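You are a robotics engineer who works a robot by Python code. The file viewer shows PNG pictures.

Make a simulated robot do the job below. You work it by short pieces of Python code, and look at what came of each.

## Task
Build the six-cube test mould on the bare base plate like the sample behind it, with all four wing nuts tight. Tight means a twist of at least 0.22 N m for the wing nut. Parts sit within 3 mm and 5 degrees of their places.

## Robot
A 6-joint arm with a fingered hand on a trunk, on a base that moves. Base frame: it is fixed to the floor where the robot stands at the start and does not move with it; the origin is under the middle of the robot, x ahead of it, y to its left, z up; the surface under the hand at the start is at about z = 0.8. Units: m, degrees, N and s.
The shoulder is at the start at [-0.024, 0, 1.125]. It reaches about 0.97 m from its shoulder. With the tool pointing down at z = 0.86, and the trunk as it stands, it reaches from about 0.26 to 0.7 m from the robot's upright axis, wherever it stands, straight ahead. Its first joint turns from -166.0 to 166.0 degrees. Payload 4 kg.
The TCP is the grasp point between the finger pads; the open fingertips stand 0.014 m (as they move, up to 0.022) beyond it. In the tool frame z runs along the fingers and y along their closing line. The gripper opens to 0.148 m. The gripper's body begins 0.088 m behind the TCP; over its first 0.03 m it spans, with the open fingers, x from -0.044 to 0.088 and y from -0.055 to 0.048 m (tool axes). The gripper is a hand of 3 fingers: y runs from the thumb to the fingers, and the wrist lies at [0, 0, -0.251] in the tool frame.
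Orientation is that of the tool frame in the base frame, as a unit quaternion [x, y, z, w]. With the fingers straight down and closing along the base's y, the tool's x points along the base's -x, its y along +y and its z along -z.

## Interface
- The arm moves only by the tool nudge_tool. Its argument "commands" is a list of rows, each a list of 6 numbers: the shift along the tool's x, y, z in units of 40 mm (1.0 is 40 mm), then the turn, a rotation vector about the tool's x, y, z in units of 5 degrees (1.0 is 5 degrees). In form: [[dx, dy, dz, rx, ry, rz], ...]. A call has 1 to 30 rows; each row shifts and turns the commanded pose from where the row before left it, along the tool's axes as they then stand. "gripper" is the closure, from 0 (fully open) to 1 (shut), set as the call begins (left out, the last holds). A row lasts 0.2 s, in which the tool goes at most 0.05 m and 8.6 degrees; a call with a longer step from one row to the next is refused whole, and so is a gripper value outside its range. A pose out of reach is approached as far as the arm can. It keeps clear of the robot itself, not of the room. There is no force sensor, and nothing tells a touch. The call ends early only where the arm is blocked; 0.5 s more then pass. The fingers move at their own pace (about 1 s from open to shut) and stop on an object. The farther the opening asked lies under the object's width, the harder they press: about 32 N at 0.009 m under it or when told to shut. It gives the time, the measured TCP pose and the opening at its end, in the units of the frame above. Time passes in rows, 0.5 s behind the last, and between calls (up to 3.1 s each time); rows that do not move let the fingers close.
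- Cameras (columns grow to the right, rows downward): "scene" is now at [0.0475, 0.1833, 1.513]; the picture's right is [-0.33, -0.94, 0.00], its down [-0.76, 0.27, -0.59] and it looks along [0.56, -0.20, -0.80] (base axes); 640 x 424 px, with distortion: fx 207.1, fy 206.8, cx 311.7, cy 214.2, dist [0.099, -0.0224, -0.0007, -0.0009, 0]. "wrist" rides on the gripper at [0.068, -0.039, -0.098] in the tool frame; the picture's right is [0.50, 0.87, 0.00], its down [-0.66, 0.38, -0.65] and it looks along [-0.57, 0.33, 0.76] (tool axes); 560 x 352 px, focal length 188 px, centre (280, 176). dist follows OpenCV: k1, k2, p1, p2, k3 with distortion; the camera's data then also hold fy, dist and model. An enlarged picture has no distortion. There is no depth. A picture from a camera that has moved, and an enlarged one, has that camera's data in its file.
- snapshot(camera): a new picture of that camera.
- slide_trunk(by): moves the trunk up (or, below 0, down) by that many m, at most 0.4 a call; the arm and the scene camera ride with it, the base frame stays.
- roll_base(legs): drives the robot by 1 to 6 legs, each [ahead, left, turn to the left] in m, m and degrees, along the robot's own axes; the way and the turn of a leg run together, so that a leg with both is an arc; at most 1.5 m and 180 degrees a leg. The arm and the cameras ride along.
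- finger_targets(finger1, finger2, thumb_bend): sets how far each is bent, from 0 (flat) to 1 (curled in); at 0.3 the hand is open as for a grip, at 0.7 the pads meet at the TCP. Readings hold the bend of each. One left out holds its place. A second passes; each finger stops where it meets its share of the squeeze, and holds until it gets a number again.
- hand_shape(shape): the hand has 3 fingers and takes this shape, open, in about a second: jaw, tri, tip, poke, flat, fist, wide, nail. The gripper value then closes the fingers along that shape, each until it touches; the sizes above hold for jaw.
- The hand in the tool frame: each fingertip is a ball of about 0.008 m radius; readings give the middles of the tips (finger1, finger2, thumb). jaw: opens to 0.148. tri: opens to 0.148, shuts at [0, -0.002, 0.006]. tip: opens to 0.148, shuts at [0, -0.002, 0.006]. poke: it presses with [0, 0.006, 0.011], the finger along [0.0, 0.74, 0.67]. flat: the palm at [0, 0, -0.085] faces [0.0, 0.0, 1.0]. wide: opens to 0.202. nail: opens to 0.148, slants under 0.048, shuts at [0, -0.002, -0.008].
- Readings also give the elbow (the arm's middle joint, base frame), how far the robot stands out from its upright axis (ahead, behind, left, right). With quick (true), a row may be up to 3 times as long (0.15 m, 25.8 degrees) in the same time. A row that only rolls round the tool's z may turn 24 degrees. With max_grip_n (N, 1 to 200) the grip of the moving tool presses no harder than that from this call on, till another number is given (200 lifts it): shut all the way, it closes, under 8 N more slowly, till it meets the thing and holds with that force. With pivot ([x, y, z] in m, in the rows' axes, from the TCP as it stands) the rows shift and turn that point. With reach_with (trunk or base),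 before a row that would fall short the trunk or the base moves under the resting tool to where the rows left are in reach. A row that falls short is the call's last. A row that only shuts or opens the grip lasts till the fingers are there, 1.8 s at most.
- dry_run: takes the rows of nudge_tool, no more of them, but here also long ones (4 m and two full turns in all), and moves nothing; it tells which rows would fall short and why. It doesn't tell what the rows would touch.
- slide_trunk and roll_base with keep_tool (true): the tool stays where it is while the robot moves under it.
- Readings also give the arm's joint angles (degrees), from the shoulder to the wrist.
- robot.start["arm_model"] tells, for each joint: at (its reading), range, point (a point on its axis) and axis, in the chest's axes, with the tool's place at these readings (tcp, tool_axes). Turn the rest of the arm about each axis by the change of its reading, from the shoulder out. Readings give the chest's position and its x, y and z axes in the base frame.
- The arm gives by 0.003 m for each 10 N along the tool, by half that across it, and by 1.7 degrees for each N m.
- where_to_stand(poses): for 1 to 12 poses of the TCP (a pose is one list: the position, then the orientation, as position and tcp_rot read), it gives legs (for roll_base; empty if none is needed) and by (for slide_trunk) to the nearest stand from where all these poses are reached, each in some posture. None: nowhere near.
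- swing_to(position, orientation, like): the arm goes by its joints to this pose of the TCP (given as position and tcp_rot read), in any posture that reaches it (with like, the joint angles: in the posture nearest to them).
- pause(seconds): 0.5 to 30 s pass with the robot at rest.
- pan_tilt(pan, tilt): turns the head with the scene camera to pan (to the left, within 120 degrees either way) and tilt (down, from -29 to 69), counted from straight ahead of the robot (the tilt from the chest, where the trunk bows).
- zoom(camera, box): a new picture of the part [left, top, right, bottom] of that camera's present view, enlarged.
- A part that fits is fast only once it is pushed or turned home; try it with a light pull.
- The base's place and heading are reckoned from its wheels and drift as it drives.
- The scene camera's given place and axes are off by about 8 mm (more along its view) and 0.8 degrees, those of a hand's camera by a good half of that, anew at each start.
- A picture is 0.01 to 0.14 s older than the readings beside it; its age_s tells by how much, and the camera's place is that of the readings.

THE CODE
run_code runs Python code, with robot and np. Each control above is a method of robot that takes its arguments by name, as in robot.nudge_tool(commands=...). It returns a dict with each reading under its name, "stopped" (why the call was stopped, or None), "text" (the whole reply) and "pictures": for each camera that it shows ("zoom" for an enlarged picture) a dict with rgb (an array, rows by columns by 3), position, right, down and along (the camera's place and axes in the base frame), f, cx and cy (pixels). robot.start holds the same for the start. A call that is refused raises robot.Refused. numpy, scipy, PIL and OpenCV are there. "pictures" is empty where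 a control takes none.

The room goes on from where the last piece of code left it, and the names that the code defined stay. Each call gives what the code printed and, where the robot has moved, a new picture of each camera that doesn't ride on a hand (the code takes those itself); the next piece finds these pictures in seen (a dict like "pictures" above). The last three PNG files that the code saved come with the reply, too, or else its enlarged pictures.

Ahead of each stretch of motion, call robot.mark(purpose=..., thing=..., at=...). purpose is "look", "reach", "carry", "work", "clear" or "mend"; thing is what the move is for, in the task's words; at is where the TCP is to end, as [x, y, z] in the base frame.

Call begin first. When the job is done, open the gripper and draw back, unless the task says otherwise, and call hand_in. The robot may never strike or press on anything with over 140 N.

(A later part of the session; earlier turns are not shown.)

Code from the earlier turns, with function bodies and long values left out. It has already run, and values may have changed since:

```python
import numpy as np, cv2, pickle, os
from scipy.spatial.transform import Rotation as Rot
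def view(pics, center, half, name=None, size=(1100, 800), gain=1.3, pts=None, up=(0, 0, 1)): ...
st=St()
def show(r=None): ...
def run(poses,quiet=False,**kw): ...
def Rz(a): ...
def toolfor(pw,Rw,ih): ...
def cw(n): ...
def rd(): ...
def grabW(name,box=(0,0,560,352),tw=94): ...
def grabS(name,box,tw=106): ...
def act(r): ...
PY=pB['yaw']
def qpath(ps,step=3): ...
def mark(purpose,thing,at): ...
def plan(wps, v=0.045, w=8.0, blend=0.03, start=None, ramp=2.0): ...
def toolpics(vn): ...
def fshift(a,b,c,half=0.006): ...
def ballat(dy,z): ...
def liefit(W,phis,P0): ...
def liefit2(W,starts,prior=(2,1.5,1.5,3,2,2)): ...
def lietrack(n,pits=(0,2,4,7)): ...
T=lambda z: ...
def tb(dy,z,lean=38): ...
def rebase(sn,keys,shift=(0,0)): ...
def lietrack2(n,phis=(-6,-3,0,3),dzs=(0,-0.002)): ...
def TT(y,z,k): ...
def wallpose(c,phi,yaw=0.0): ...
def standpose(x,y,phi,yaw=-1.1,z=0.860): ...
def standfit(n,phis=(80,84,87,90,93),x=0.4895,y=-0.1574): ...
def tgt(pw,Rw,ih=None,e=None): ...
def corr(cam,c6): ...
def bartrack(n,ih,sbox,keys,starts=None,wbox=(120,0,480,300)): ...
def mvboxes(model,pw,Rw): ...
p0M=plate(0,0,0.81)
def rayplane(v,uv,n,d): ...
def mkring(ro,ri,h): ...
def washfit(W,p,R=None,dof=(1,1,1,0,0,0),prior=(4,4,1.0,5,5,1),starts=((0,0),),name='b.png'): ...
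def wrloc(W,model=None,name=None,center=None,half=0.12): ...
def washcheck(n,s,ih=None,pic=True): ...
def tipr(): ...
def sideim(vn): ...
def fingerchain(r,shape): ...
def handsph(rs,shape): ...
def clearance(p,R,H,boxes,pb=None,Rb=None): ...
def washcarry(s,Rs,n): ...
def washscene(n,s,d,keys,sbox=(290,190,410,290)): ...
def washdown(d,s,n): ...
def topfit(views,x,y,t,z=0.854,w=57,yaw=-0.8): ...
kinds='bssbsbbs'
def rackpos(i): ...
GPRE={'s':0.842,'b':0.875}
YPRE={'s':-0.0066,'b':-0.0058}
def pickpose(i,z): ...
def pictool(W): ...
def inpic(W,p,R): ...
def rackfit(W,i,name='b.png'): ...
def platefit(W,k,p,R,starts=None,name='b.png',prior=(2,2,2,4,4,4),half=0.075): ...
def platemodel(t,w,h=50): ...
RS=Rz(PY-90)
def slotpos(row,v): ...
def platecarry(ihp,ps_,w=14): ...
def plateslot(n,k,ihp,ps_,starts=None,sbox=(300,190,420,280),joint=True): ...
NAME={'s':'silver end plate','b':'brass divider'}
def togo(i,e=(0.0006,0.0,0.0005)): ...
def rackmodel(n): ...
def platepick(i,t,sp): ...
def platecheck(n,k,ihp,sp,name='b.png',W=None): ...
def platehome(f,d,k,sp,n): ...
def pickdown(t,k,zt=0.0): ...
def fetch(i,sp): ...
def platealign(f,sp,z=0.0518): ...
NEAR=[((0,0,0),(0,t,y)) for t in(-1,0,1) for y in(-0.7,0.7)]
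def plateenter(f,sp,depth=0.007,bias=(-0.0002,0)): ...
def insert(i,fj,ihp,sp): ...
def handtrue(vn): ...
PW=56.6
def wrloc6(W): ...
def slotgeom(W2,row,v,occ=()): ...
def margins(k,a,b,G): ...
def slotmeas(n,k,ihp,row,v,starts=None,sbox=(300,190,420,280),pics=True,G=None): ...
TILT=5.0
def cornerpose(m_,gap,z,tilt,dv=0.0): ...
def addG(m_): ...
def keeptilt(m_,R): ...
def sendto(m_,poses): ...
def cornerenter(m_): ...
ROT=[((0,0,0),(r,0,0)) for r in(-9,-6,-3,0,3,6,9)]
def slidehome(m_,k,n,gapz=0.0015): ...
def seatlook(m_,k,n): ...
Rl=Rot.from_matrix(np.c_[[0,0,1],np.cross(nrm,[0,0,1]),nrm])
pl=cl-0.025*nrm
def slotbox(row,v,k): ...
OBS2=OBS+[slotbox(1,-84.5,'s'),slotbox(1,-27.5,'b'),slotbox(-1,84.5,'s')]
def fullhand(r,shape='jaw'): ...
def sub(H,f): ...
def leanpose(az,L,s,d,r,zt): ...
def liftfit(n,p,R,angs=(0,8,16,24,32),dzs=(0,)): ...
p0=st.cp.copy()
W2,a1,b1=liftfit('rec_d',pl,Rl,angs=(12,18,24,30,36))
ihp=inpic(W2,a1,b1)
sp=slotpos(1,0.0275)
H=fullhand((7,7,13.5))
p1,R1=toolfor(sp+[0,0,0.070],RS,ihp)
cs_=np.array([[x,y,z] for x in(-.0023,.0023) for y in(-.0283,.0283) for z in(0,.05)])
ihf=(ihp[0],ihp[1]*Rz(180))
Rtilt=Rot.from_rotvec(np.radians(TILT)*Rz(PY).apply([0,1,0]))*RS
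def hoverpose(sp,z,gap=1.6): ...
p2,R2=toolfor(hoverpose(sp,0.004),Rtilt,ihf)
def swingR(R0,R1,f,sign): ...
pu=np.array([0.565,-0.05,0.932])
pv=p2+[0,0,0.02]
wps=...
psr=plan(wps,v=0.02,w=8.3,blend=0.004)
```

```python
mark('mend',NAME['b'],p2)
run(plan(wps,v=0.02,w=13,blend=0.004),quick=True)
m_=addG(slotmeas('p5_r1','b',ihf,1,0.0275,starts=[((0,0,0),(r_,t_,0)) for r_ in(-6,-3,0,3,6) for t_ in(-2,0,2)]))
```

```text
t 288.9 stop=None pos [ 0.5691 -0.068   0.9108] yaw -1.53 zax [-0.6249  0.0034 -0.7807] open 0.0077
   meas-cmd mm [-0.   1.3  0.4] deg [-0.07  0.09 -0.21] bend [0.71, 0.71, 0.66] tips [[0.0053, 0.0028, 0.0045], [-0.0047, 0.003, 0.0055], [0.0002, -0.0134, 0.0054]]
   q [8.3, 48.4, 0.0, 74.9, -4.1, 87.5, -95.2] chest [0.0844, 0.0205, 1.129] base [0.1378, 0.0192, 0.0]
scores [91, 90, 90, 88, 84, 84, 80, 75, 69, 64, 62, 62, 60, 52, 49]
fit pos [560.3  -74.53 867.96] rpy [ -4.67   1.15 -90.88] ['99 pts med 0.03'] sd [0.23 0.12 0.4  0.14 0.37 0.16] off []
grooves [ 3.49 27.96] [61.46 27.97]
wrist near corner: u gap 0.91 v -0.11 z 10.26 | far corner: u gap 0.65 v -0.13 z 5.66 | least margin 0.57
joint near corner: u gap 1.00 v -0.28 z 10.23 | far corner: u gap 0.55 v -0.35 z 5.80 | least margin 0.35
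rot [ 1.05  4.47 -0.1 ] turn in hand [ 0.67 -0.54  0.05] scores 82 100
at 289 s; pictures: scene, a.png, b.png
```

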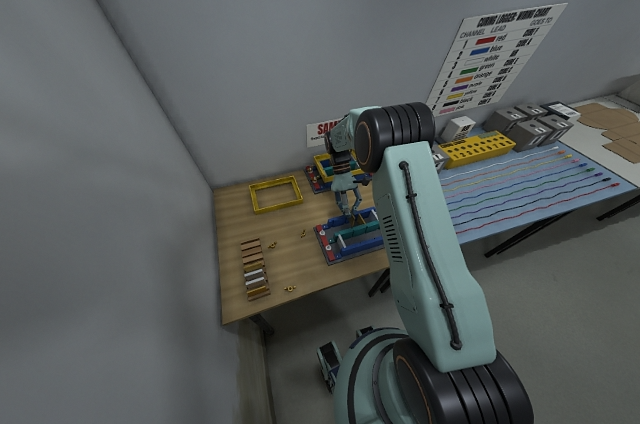

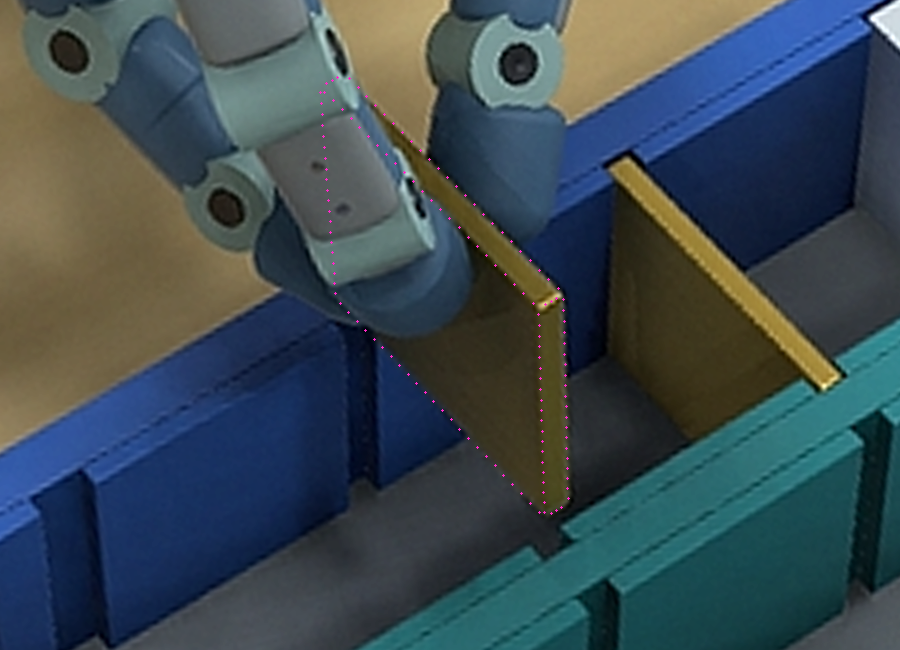

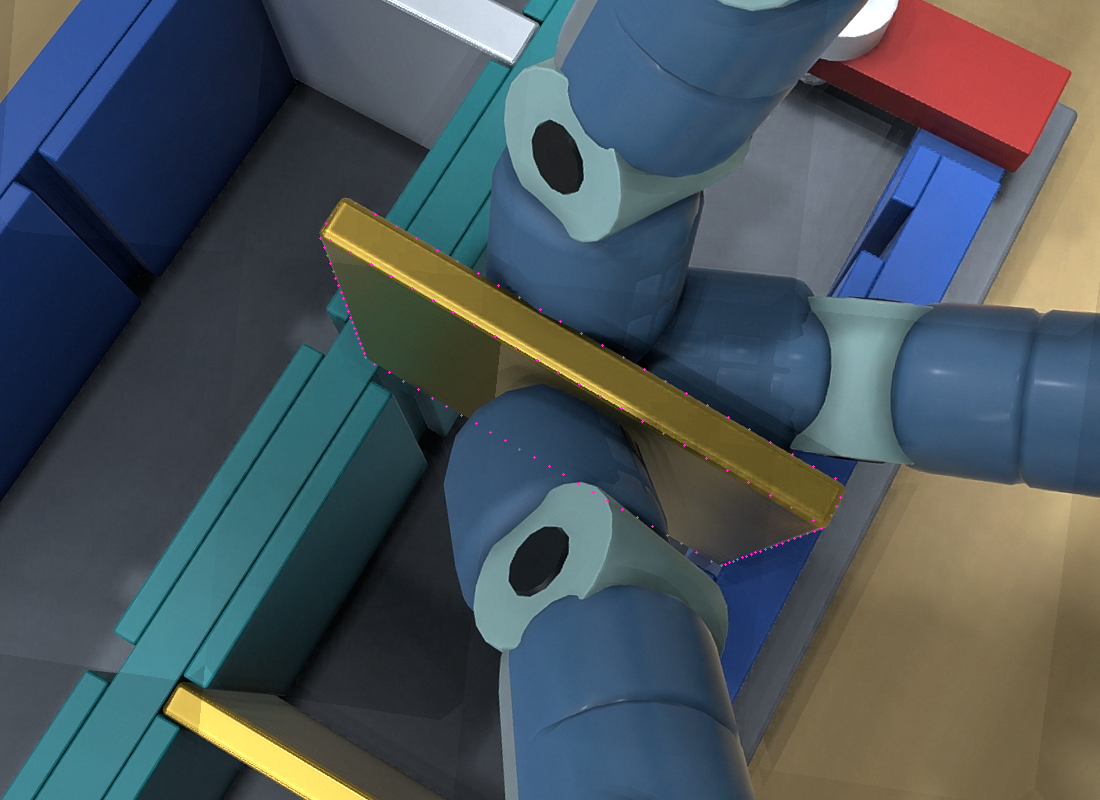

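```python
def tiltof(m_): return np.degrees((m_['f'][1]*m_['R'].inv()).as_rotvec())[1]
t=tiltof(m_)
run(sendto(m_,[cornerpose(m_,1.6,3.3,t),cornerpose(m_,1.6,1.3,t)]))
m_=addG(slotmeas('p5_r2','b',m_['ih'],1,0.0275,starts=NEAR))
```

```text
t 289.5 stop=None pos [ 0.5676 -0.0672  0.9061] yaw -1.58 zax [-0.63   -0.0077 -0.7766] open 0.0077
   meas-cmd mm [-0.5  1.   0.4] deg [ 0.05  0.46 -0.32] bend [0.71, 0.71, 0.66] tips [[0.0053, 0.0028, 0.0045], [-0.0047, 0.003, 0.0055], [0.0002, -0.0134, 0.0054]]
   q [7.9, 48.9, 0.0, 75.1, -4.7, 87.2, -94.2] chest [0.0843, 0.0204, 1.129] base [0.1378, 0.0192, 0.0]
scores [89, 89, 88, 85, 85, 84]
fit pos [558.76 -74.33 863.78] rpy [ -5.03   0.25 -90.86] ['101 pts med 0.04'] sd [0.22 0.11 0.39 0.14 0.36 0.16] off []
grooves [ 3.46 27.95] [61.47 28.08]
wrist near corner: u gap -0.59 v 0.11 z 6.26 | far corner: u gap 2.22 v -0.09 z 1.30 | least margin -0.59
joint near corner: u gap -0.60 v -0.05 z 6.19 | far corner: u gap 2.23 v -0.29 z 1.27 | least margin -0.60
rot [ 0.15  4.98 -0.11] turn in hand [0.03 0.21 0.04] scores 87 86
at 290 s; pictures: scene, a.png, b.png
```

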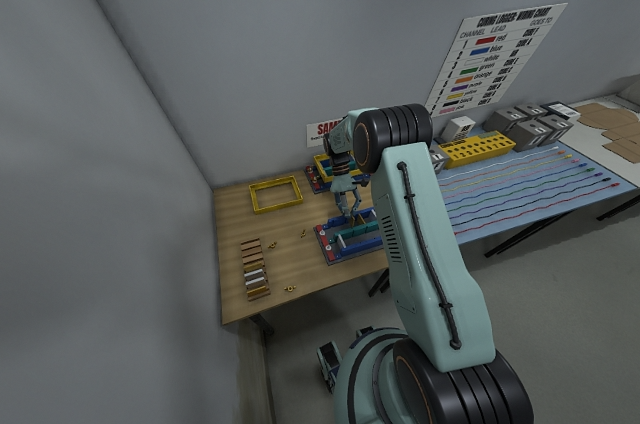

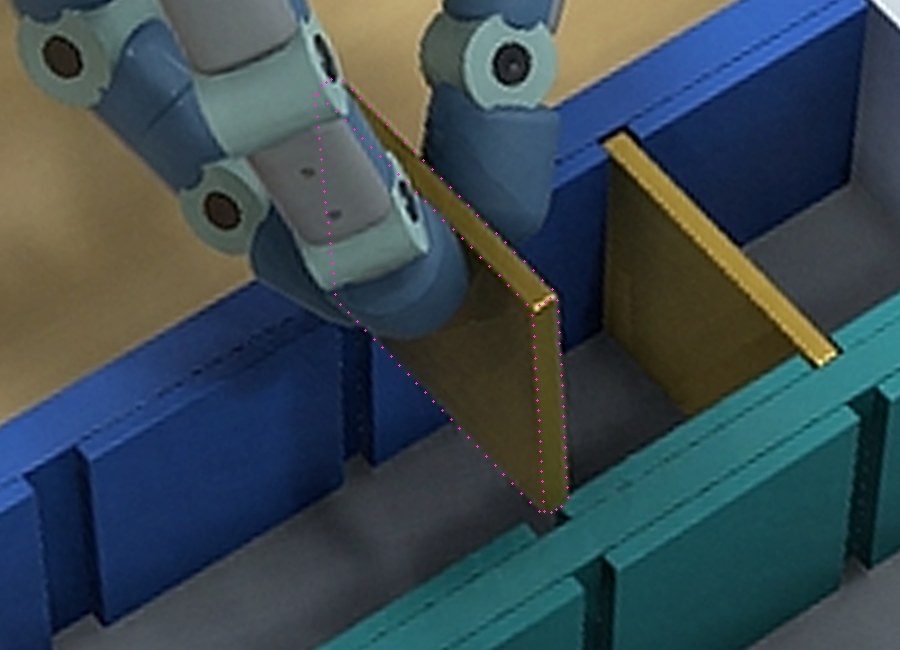

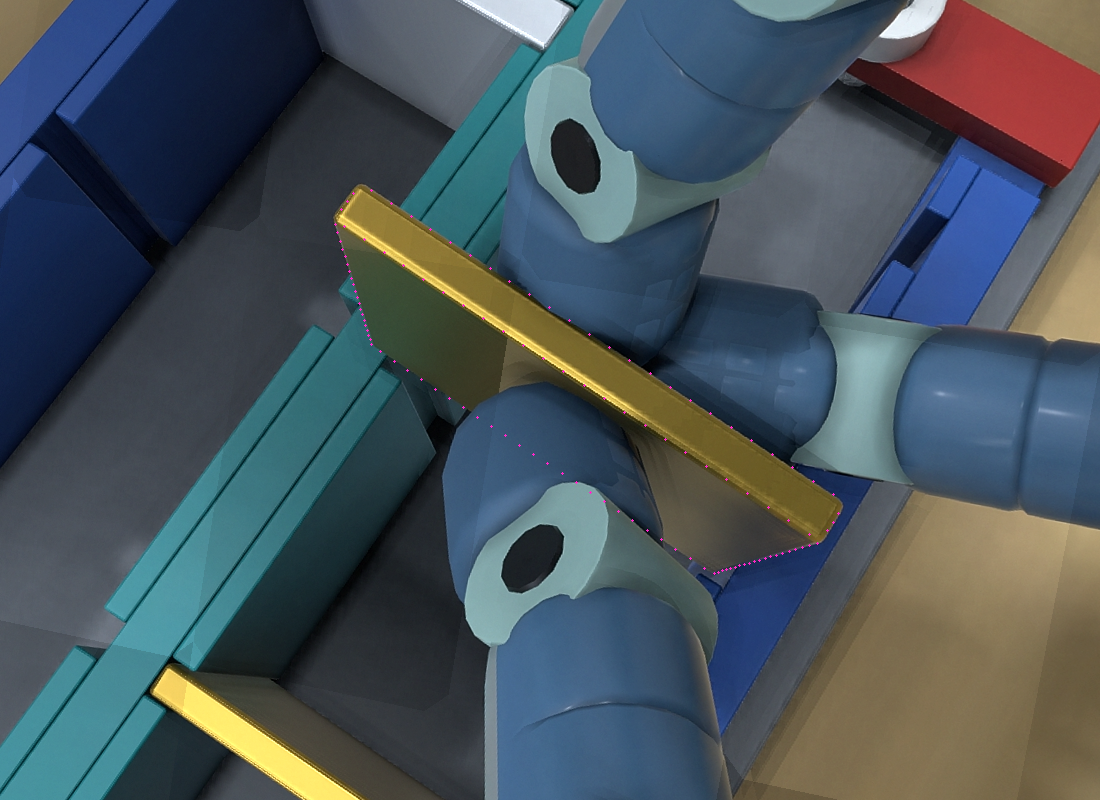

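```python
import inspect
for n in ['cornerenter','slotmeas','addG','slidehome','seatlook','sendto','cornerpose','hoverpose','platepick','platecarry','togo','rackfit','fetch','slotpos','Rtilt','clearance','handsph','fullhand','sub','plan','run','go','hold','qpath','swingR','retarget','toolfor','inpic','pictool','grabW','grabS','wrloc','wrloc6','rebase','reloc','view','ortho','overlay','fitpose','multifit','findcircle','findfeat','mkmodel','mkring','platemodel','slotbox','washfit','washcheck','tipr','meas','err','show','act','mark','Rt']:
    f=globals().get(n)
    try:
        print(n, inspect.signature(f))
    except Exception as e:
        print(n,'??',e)
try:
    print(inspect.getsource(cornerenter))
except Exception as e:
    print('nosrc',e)
print(m_.keys())
print(st.cp, st.cR.as_quat())
```

```text
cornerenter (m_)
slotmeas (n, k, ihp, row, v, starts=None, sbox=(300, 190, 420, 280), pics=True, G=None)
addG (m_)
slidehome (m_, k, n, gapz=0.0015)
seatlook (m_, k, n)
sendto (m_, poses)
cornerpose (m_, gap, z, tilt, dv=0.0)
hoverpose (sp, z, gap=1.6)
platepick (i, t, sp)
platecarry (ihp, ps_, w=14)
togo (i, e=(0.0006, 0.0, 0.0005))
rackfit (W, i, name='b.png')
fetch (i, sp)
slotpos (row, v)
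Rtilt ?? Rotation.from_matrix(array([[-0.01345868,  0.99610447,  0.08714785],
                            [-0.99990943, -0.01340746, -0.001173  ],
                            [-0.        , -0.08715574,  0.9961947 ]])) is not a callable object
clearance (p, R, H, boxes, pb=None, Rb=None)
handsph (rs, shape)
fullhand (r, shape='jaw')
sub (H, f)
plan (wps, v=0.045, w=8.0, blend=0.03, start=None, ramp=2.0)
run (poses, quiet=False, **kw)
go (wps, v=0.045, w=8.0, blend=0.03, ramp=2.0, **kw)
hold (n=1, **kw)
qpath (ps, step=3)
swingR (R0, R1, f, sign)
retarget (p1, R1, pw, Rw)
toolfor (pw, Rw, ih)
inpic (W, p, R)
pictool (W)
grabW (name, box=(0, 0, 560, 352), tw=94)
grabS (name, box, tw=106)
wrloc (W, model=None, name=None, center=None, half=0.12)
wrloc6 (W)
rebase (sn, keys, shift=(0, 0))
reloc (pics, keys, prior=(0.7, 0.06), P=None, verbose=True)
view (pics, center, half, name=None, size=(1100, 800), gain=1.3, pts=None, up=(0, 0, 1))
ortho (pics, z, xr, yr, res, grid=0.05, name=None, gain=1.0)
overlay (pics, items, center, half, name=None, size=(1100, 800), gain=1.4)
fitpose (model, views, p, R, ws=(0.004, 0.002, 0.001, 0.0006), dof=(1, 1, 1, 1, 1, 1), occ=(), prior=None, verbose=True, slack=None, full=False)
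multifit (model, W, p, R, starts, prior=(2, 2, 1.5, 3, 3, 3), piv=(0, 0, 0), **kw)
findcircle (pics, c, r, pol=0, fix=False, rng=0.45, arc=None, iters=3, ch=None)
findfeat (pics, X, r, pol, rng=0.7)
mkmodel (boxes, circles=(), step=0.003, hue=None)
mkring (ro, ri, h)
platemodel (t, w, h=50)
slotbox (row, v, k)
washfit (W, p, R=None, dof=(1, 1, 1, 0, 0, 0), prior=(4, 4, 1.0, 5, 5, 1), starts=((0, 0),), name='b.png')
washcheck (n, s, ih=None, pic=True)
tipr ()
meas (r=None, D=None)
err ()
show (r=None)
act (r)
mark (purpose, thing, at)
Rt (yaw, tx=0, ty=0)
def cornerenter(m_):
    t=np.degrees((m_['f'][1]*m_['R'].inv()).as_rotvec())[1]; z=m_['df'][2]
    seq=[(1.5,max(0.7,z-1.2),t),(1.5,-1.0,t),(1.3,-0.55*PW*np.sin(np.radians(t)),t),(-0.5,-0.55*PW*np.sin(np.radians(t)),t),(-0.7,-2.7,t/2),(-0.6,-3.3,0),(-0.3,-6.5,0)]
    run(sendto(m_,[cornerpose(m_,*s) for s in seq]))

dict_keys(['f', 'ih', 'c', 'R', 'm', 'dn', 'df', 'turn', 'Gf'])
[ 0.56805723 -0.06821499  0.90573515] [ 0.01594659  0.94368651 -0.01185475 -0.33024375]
at 290 s; pictures: none, as the robot has not moved
```

```python
mark('carry',NAME['b'],[0.565,-0.069,0.87])
cornerenter(m_)
m2=addG(slotmeas('p5_r3','b',m_['ih'],1,0.0275,starts=ROT))
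print(m2['dn'],m2['df'])
```

```text
t 291.3 stop=None pos [ 0.5677 -0.0651  0.8969] yaw -1.55 zax [-0.5604 -0.0099 -0.8281] open 0.0079
   meas-cmd mm [0.9 2.8 0.8] deg [ 0.06  0.48 -0.12] bend [0.71, 0.71, 0.66] tips [[0.0053, 0.0028, 0.0045], [-0.0047, 0.003, 0.0055], [0.0002, -0.0134, 0.0054]]
   q [8.1, 45.9, 0.0, 80.8, -4.2, 79.4, -94.2] chest [0.0843, 0.0204, 1.129] base [0.1378, 0.0192, 0.0]
scores [92, 91, 87, 67, 65, 51, 44]
fit pos [560.58 -74.04 853.14] rpy [ -1.03  -1.04 -90.55] ['106 pts med 0.04'] sd [0.17 0.09 0.32 0.14 0.28 0.15] off []
grooves [ 3.51 27.98] [61.46 28.01]
wrist near corner: u gap 1.07 v 0.25 z -6.35 | far corner: u gap 0.28 v 0.43 z -7.37 | least margin 0.27
joint near corner: u gap 1.04 v 0.05 z -6.01 | far corner: u gap 0.31 v 0.23 z -6.96 | least margin 0.31
rot [-1.01  0.97  0.22] turn in hand [-1.05  1.05  0.32] scores 69 74
[ 1.04461165  0.04885777 -6.01443618] [-0.30674732  0.23272145 -6.96349576]
at 291 s; pictures: scene, a.png, b.png
```

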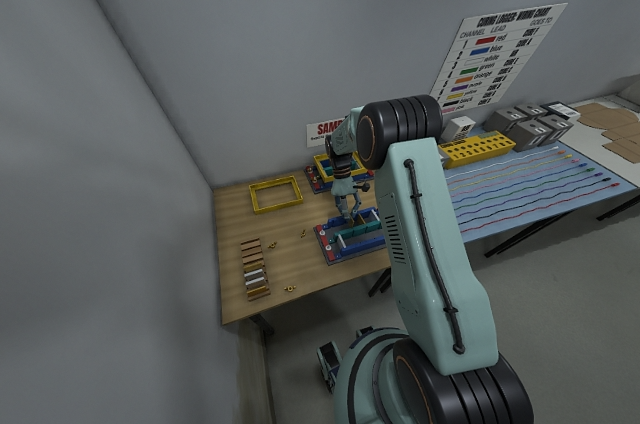

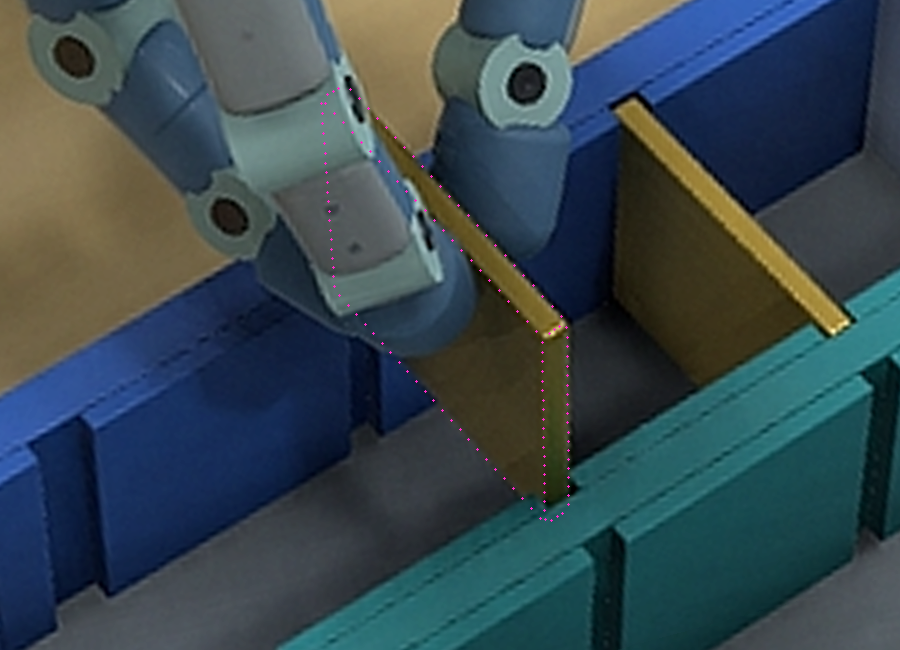

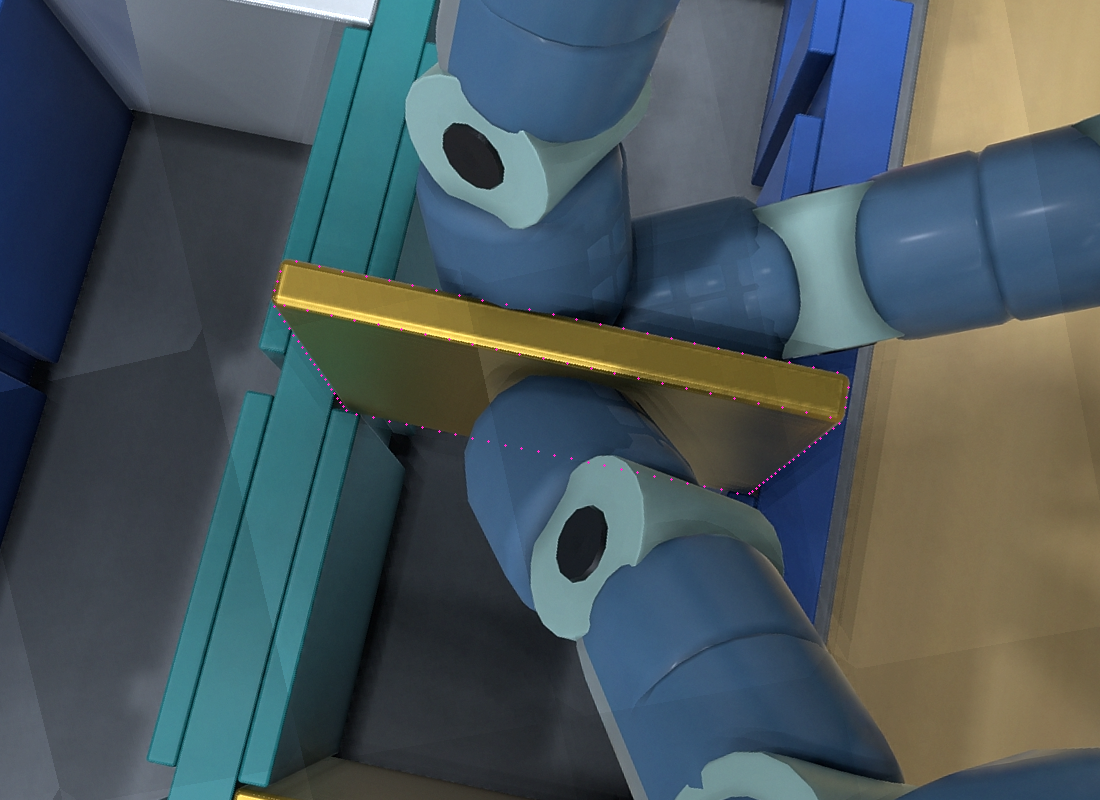

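```python
a,b=m2['f']; W2=wrloc6(cw('wp5_r3')); pt_,Rt_=pictool(W2)
pin_t=np.array([0.0002,-0.005,0.0052]); pin=pt_+Rt_.apply(pin_t)
print('pinch in plate',np.round(b.inv().apply(pin-a)*1e3,1),'pinch uvz',np.round(Rz(-PY).apply(pin-p0M)*1e3,1), 'tool offset pic-cmd',np.round((pt_-st.cp)*1e3,1))
Hh=fullhand([8,8,13.4]); Hh=(Hh[0]+[0,-0.001,0],Hh[1],Hh[2])
ey=Rz(PY).apply([0,1,0])
for dz in (0,10,15,20,25,30,35,40,43):
    row=[]
    for ang in (0,10,20,28,34):
        Q=Rot.from_rotvec(-np.radians(ang)*ey); R=Q*Rt_; p=pin+[0,0,-dz/1e3]-R.apply(pin_t)
        row.append(clearance(p,R,Hh,OBS2)[0])
    print(dz,row, np.round(R.apply([0,0,1]),2))
```

```text
pinch in plate [-0.6  2.4 39.9] pinch uvz [35.9 29.4 83.4] tool offset pic-cmd [ 0.1 -0.   1.3]
0 [np.float64(24.0), np.float64(26.2), np.float64(27.2), np.float64(27.9), np.float64(28.6)] [ 0.   -0.01 -1.  ]
10 [np.float64(14.5), np.float64(16.6), np.float64(18.5), np.float64(19.2), np.float64(19.7)] [ 0.   -0.01 -1.  ]
15 [np.float64(9.9), np.float64(12.0), np.float64(14.1), np.float64(15.2), np.float64(15.7)] [ 0.   -0.01 -1.  ]
20 [np.float64(5.5), np.float64(7.5), np.float64(9.6), np.float64(11.4), np.float64(12.1)] [ 0.   -0.01 -1.  ]
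25 [np.float64(1.1), np.float64(3.5), np.float64(5.4), np.float64(7.2), np.float64(8.5)] [ 0.   -0.01 -1.  ]
30 [np.float64(-3.3), np.float64(-0.5), np.float64(1.9), np.float64(3.5), np.float64(4.7)] [ 0.   -0.01 -1.  ]
35 [np.float64(-7.6), np.float64(-4.5), np.float64(-1.5), np.float64(0.5), np.float64(1.9)] [ 0.   -0.01 -1.  ]
40 [np.float64(-9.6), np.float64(-8.4), np.float64(-4.9), np.float64(-2.2), np.float64(-0.6)] [ 0.   -0.01 -1.  ]
43 [np.float64(-9.8), np.float64(-9.5), np.float64(-7.0), np.float64(-3.9), np.float64(-2.0)] [ 0.   -0.01 -1.  ]
at 291 s; pictures: none, as the robot has not moved
```

```python
pin_c=st.cp+st.cR.apply(pin_t); R0=st.cR; lat=Rz(PY).apply([-0.0009,-0.0007,0])
def pp(dz,ang,f=1):
    R=Rot.from_rotvec(-np.radians(ang)*ey)*R0; return pin_c+lat*f+[0,0,-dz/1e3]-R.apply(pin_t),R
ps1=[pp(3,0,0.3),pp(9,0,0.7),pp(15,0),pp(19,0)]
ps2=[pp(21,3),pp(23,9),pp(25.5,16),pp(28,23),pp(30.5,29),pp(32.5,33),pp(34,34)]
print(qpath(ps1+ps2,2)[:,-1].max())
mark('carry',NAME['b'],ps2[-1][0])
run(ps1,quiet=True); run(ps2,max_grip_n=4)
W2=wrloc6(grabW('wp5_r4',(60,0,520,330))); S=grabS('sp5_r4',[300,190,420,280])
view(S,m2['c'],0.07,'a.png',size=(900,650)); view(W2,m2['c'],0.07,'b.png',size=(900,650))
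```

```text
2.0249205864433455e-11
t 294.3 stop=None pos [ 0.5622 -0.0666  0.864 ] yaw -2.32 zax [ 0.0036 -0.0221 -0.9998] open 0.0068
   meas-cmd mm [-0.9  2.   0.8] deg [-0.15  0.19 -0.01] bend [0.7, 0.71, 0.66] tips [[0.0065, 0.003, 0.0055], [-0.0047, 0.003, 0.0055], [0.0001, -0.0153, 0.0061]]
   q [10.3, 29.7, 0.0, 114.5, 0.1, 27.9, -98.0] chest [0.0842, 0.0205, 1.129] base [0.1378, 0.0192, 0.0]
at 294 s; pictures: scene, a.png, b.png
```

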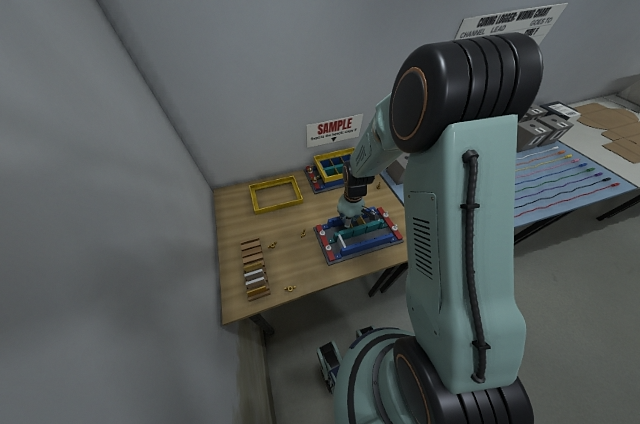

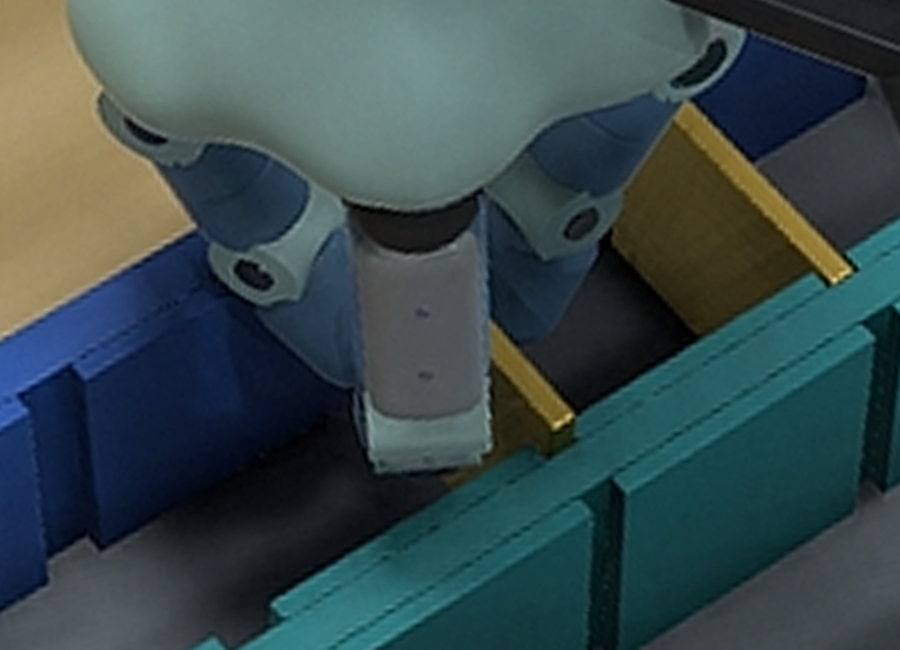

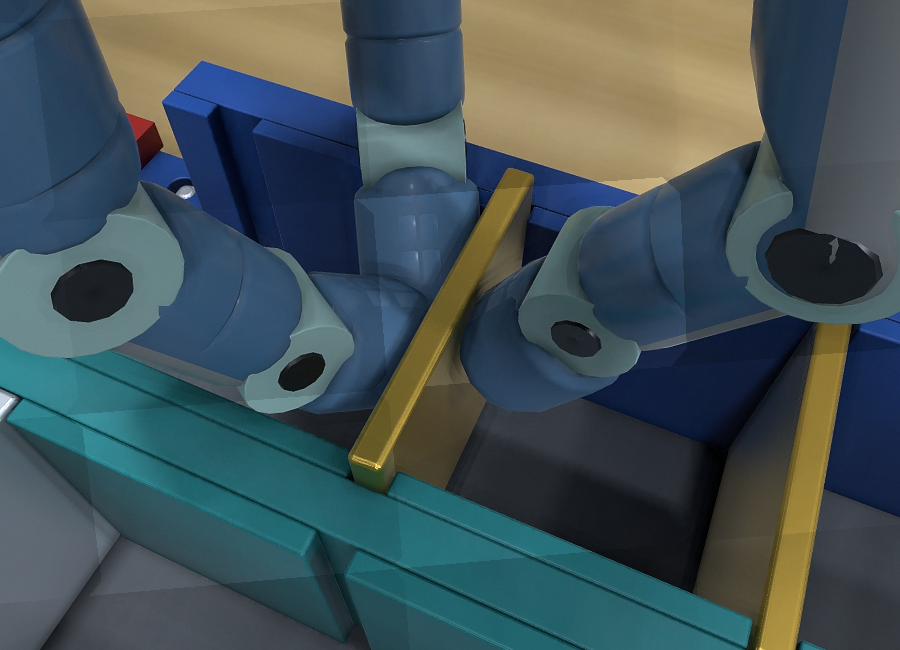

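```python
mark('clear',NAME['b'],st.cp)
act(robot.finger_targets(thumb_bend=0.63)); show()
seatlook(m2,'b','p5_r5')
S=grabS('sp5_r5',[300,190,420,280]); view(S,m2['c'],0.07,'a.png',size=(900,650))
```

```text
t 295.2 stop=None pos [ 0.5619 -0.0671  0.8637] yaw -2.32 zax [ 0.0016 -0.022  -0.9998] open 0.0089
   meas-cmd mm [-1.2  1.5  0.5] deg [-0.15  0.3  -0.01] bend [0.71, 0.71, 0.63] tips [[0.0076, 0.002, 0.0052], [-0.0051, 0.0017, 0.006], [-0.0001, -0.0212, 0.0058]]
   q [10.2, 29.8, 0.0, 114.4, 0.1, 28.0, -97.9] chest [0.0842, 0.0207, 1.129] base [0.1378, 0.0192, 0.0]
t 295.2 stop=None pos [ 0.5619 -0.0671  0.8637] yaw -2.32 zax [ 0.0016 -0.022  -0.9998] open 0.0089
   meas-cmd mm [-1.2  1.5  0.5] deg [-0.15  0.3  -0.01] bend [0.71, 0.71, 0.63] tips [[0.0076, 0.002, 0.0052], [-0.0051, 0.0017, 0.006], [-0.0001, -0.0212, 0.0058]]
   q [10.2, 29.8, 0.0, 114.4, 0.1, 28.0, -97.9] chest [0.0842, 0.0207, 1.129] base [0.1378, 0.0192, 0.0]
[33, 33, 35] top edge against the wall tops (u,v,z) [-0.    0.03  5.41]
at 295 s; pictures: scene, b.png, a.png
```

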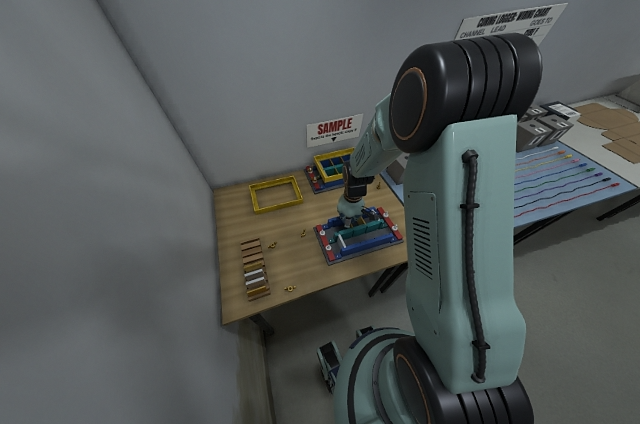

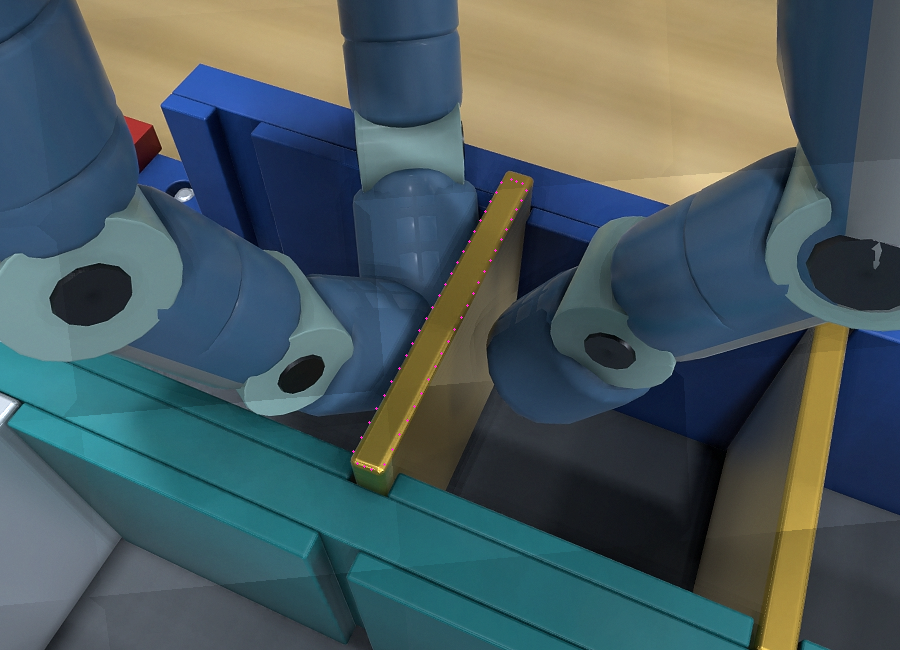

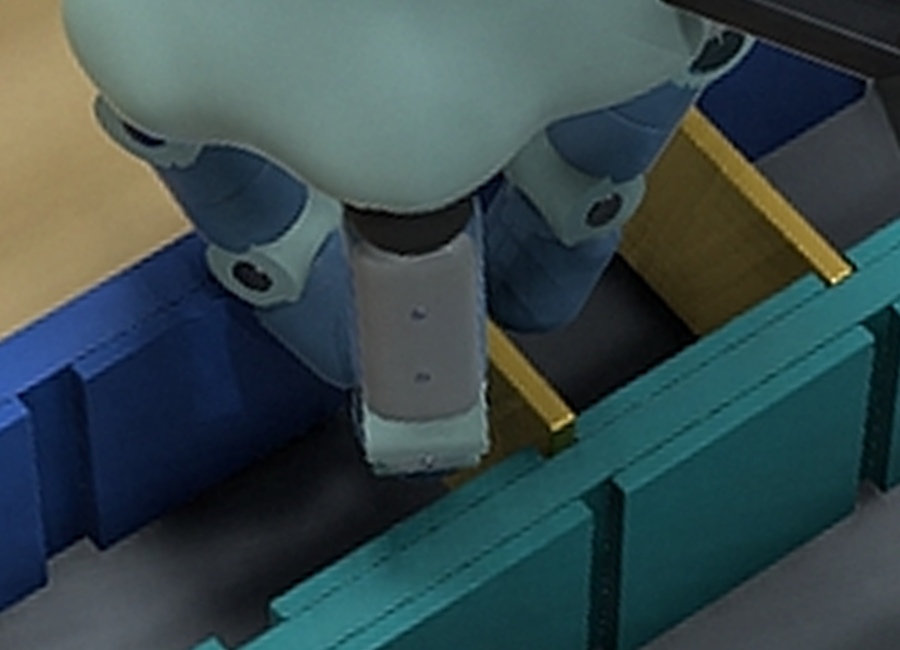

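```python
p0=st.cp.copy(); mark('clear',NAME['b'],p0+[-0.001,0.003,0.028])
run([(p0+d,st.cR) for d in ([-0.0005,0.002,0],[-0.001,0.003,0.0005],[-0.001,0.003,0.005],[-0.001,0.003,0.016],[-0.001,0.003,0.028])])
seatlook(m2,'b','p5_r6')
S=grabS('sp5_r6',[300,190,420,280]); view(S,m2['c'],0.07,'a.png',size=(900,650))
```

```text
t 296.7 stop=None pos [ 0.561  -0.0652  0.892 ] yaw -2.32 zax [ 0.0016 -0.024  -0.9997] open 0.0081
   meas-cmd mm [-1.1  0.4  0.8] deg [-0.26  0.3  -0.01] bend [0.71, 0.71, 0.63] tips [[0.0072, 0.0006, 0.0055], [-0.0045, 0.002, 0.0062], [-0.0001, -0.0212, 0.0058]]
   q [10.2, 26.0, 0.0, 114.8, 0.0, 31.4, -97.8] chest [0.0842, 0.0205, 1.129] base [0.1378, 0.0192, 0.0]
[47, 47, 47] top edge against the wall tops (u,v,z) [ 0.19 -0.39  0.16]
at 297 s; pictures: scene, b.png, a.png
```

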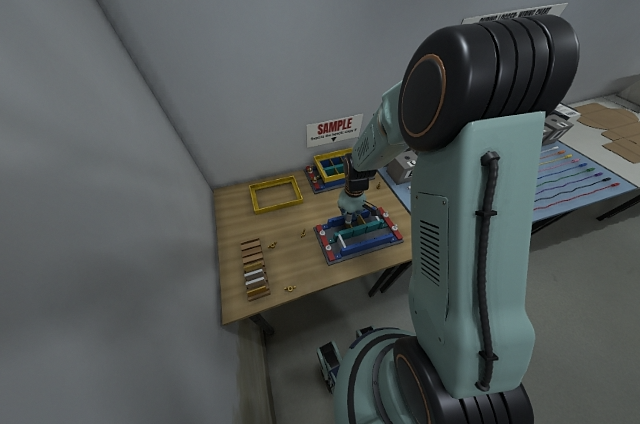

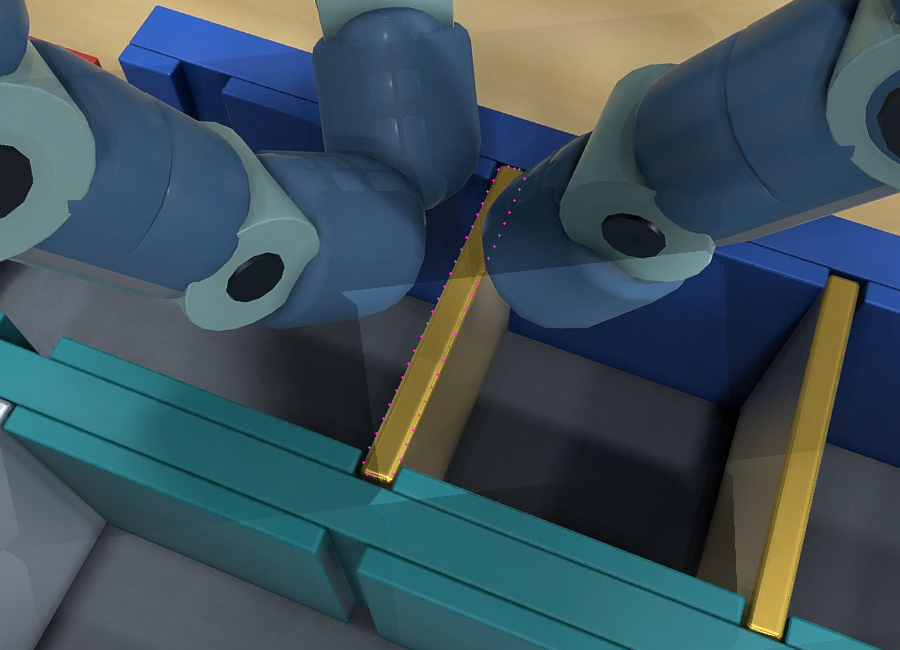

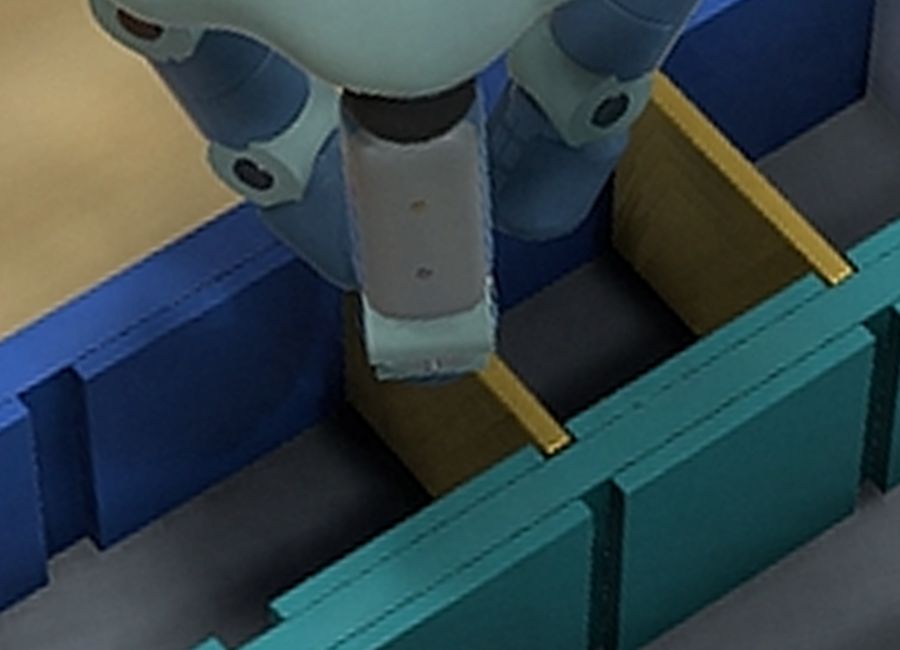

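```python
i=3; k=kinds[i]; sp=slotpos(-1,-0.0275)
run(togo(i),gripper=GPRE['b'])
W=grabW('p%d_a'%i,(120,0,480,300)); t=rackfit(W,i,name='c.png'); print(YPRE)
```

```text
t 299.9 stop=None pos [0.5196 0.3042 0.8733] yaw -90.94 zax [-0.0043 -0.0042 -1.    ] open 0.0190
   meas-cmd mm [-0.2  0.9 -0.2] deg [-0.24  0.24 -0.24] bend [0.65, 0.65, 0.65] tips [[0.0149, 0.0083, 0.006], [-0.0146, 0.0091, 0.006], [-0.0004, -0.0174, 0.0058]]
   q [-35.2, 33.9, 0.0, 105.3, -7.5, 35.2, 42.1] chest [0.0842, 0.0206, 1.129] base [0.1377, 0.0192, 0.0]
[(172, [-0.9, 1.0, 0.1]), (172, [-0.8, 1.0, -0.1]), (164, [-0.9, 1.0, 0.2]), (162, [-0.9, 1.0, 0.2]), (49, [0.6, -0.9, 2.9])]
plate top in tool [-0.12 -7.61 18.65]
{'s': -0.0066, 'b': -0.0058}
at 300 s; pictures: scene, c.png
```

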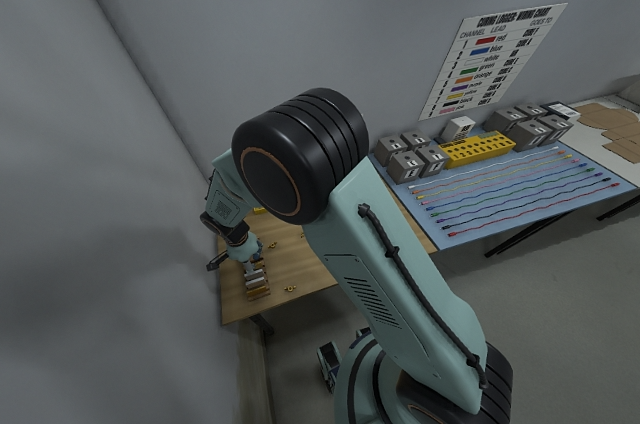

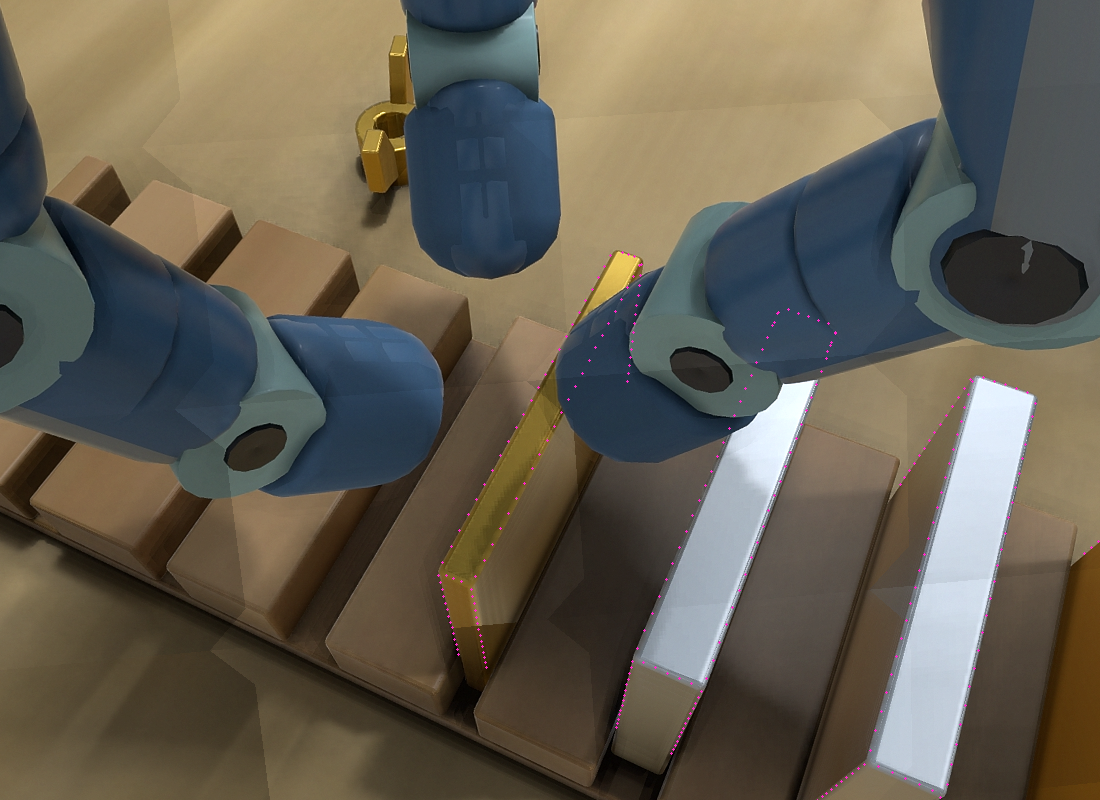

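```python
ihp=platepick(i,t,sp); top=ihp[0]+ihp[1].apply([0,0,0.05]); print(np.round(top*1e3,1),st.r['opening'])
```

```text
t 303.3 stop=None pos [0.5165 0.304  0.879 ] yaw -90.94 zax [-0.0043 -0.0014 -1.    ] open 0.0070
   meas-cmd mm [0.5 0.7 2.1] deg [-0.08  0.24 -0.24] bend [0.7, 0.71, 0.67] tips [[0.0058, 0.0038, 0.0053], [-0.0049, 0.004, 0.005], [0.0001, -0.0131, 0.0063]]
   q [-35.5, 32.9, 0.0, 106.2, -7.6, 35.2, 42.4] chest [0.0842, 0.0205, 1.129] base [0.1377, 0.0192, 0.0]
scores [75, 74, 72, 71, 69, 69, 69, 68, 66, 65, 64, 64, 55, 53, 51]
fit pos [513.82 302.7  829.12] rpy [-0.97 -1.51 -1.33] ['125 pts med 0.12'] sd [0.12 0.22 0.43 0.33 0.14 0.16] off []
top in tool [ 0.2 -4.4  0.2]
[ 0.2 -4.4  0.2] 0.007
at 303 s; pictures: scene, b.png
```

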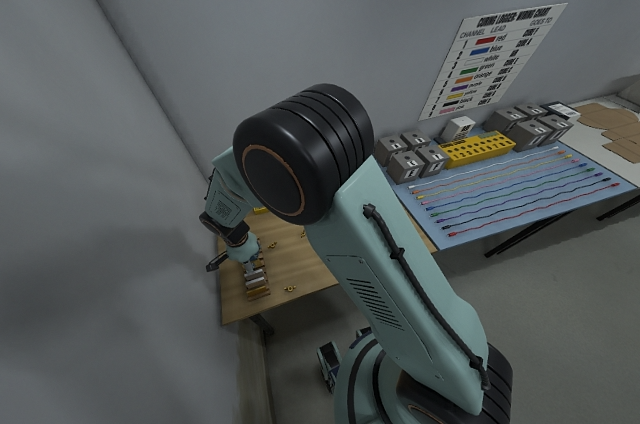

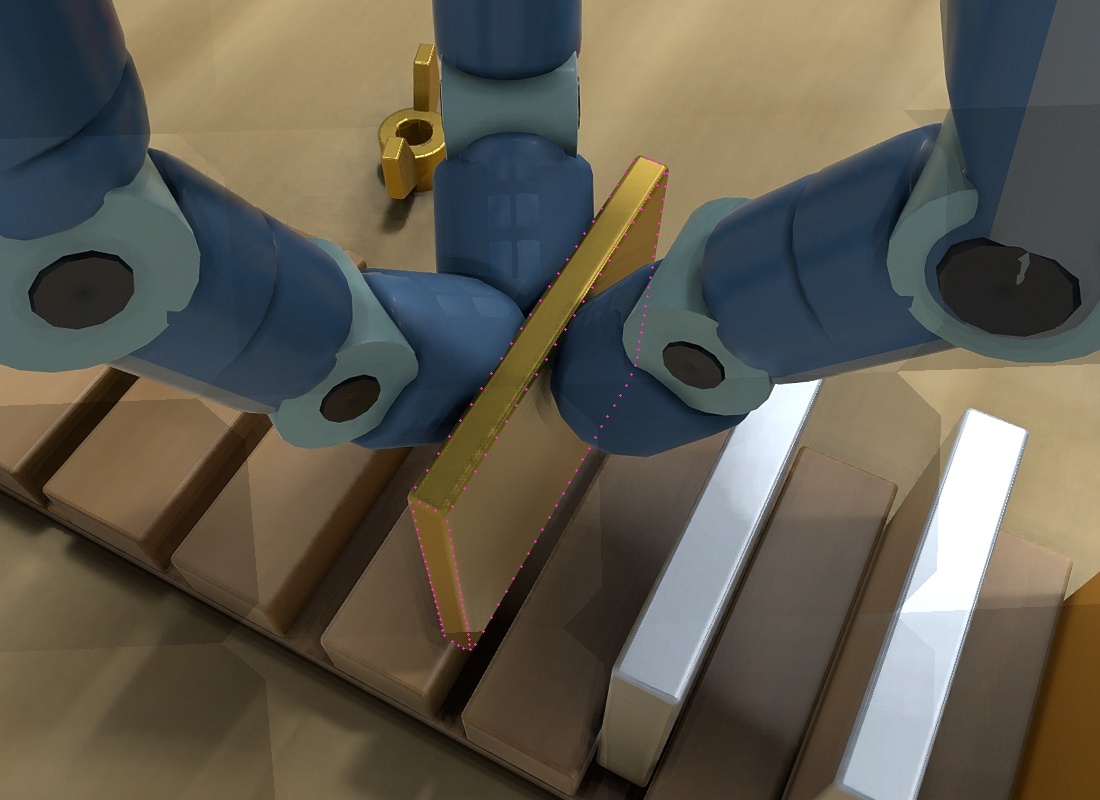

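```python
def platecarry2(ihp,sp):
    e=np.array([-0.0008,0.0005,0.0003])
    p1,R1=toolfor(hoverpose(sp,0.017),Rtilt,ihp); p2,R2=toolfor(hoverpose(sp,0.0032),Rtilt,ihp)
    b=st.cp+st.cR.apply(ihp[0]); up=st.cp+[0,-0.012,0.872-b[2]]; mid=up+(p1-e-up)*0.85
    ps=plan([(up,st.cR,0.025),(mid,R1),(p1-e,R1),(p2-e,R2,0.008)],v=0.044,w=8.3,blend=0.012)
    q=qpath(ps,3); assert q[:,-1].max()<0.5,q
    run(ps)
platecarry2(ihp,sp)
m_=addG(slotmeas('p3_d',k,ihp,-1,-0.0275)); print(np.round(m_['df'],2),np.round(m_['dn'],2))
```

```text
t 307.0 stop=None pos [ 0.4971 -0.1328  0.9143] yaw 179.20 zax [-0.0778  0.0363 -0.9963] open 0.0070
   meas-cmd mm [-0.7  1.  -0.9] deg [ 0.29  0.37 -0.26] bend [0.71, 0.71, 0.67] tips [[0.0058, 0.0038, 0.0053], [-0.0049, 0.004, 0.005], [-0.0009, -0.0134, 0.005]]
   q [22.3, 21.8, 0.0, 118.4, 5.0, 37.8, 64.4] chest [0.0842, 0.0204, 1.129] base [0.1377, 0.0192, 0.0]
scores [81, 79, 79, 77, 76, 76, 75, 67, 62]
fit pos [ 493.36 -129.58  865.37] rpy [ -5.24  -0.04 -91.56] ['126 pts med 0.08'] sd [0.27 0.12 0.54 0.13 0.34 0.15] off []
grooves [-62.21 -27.26] [ -4.44 -27.11]
wrist near corner: u gap 0.44 v -0.46 z 7.96 | far corner: u gap 0.97 v -1.38 z 2.79 | least margin -0.68
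joint near corner: u gap 0.83 v -0.42 z 9.31 | far corner: u gap 0.63 v -1.17 z 3.56 | least margin -0.47
rot [-0.17  5.84 -0.61] turn in hand [-0.78  0.58 -0.27] scores 75 111
[-0.63 -1.17  3.56] [ 0.83 -0.42  9.31]
at 307 s; pictures: scene, a.png, b.png
```

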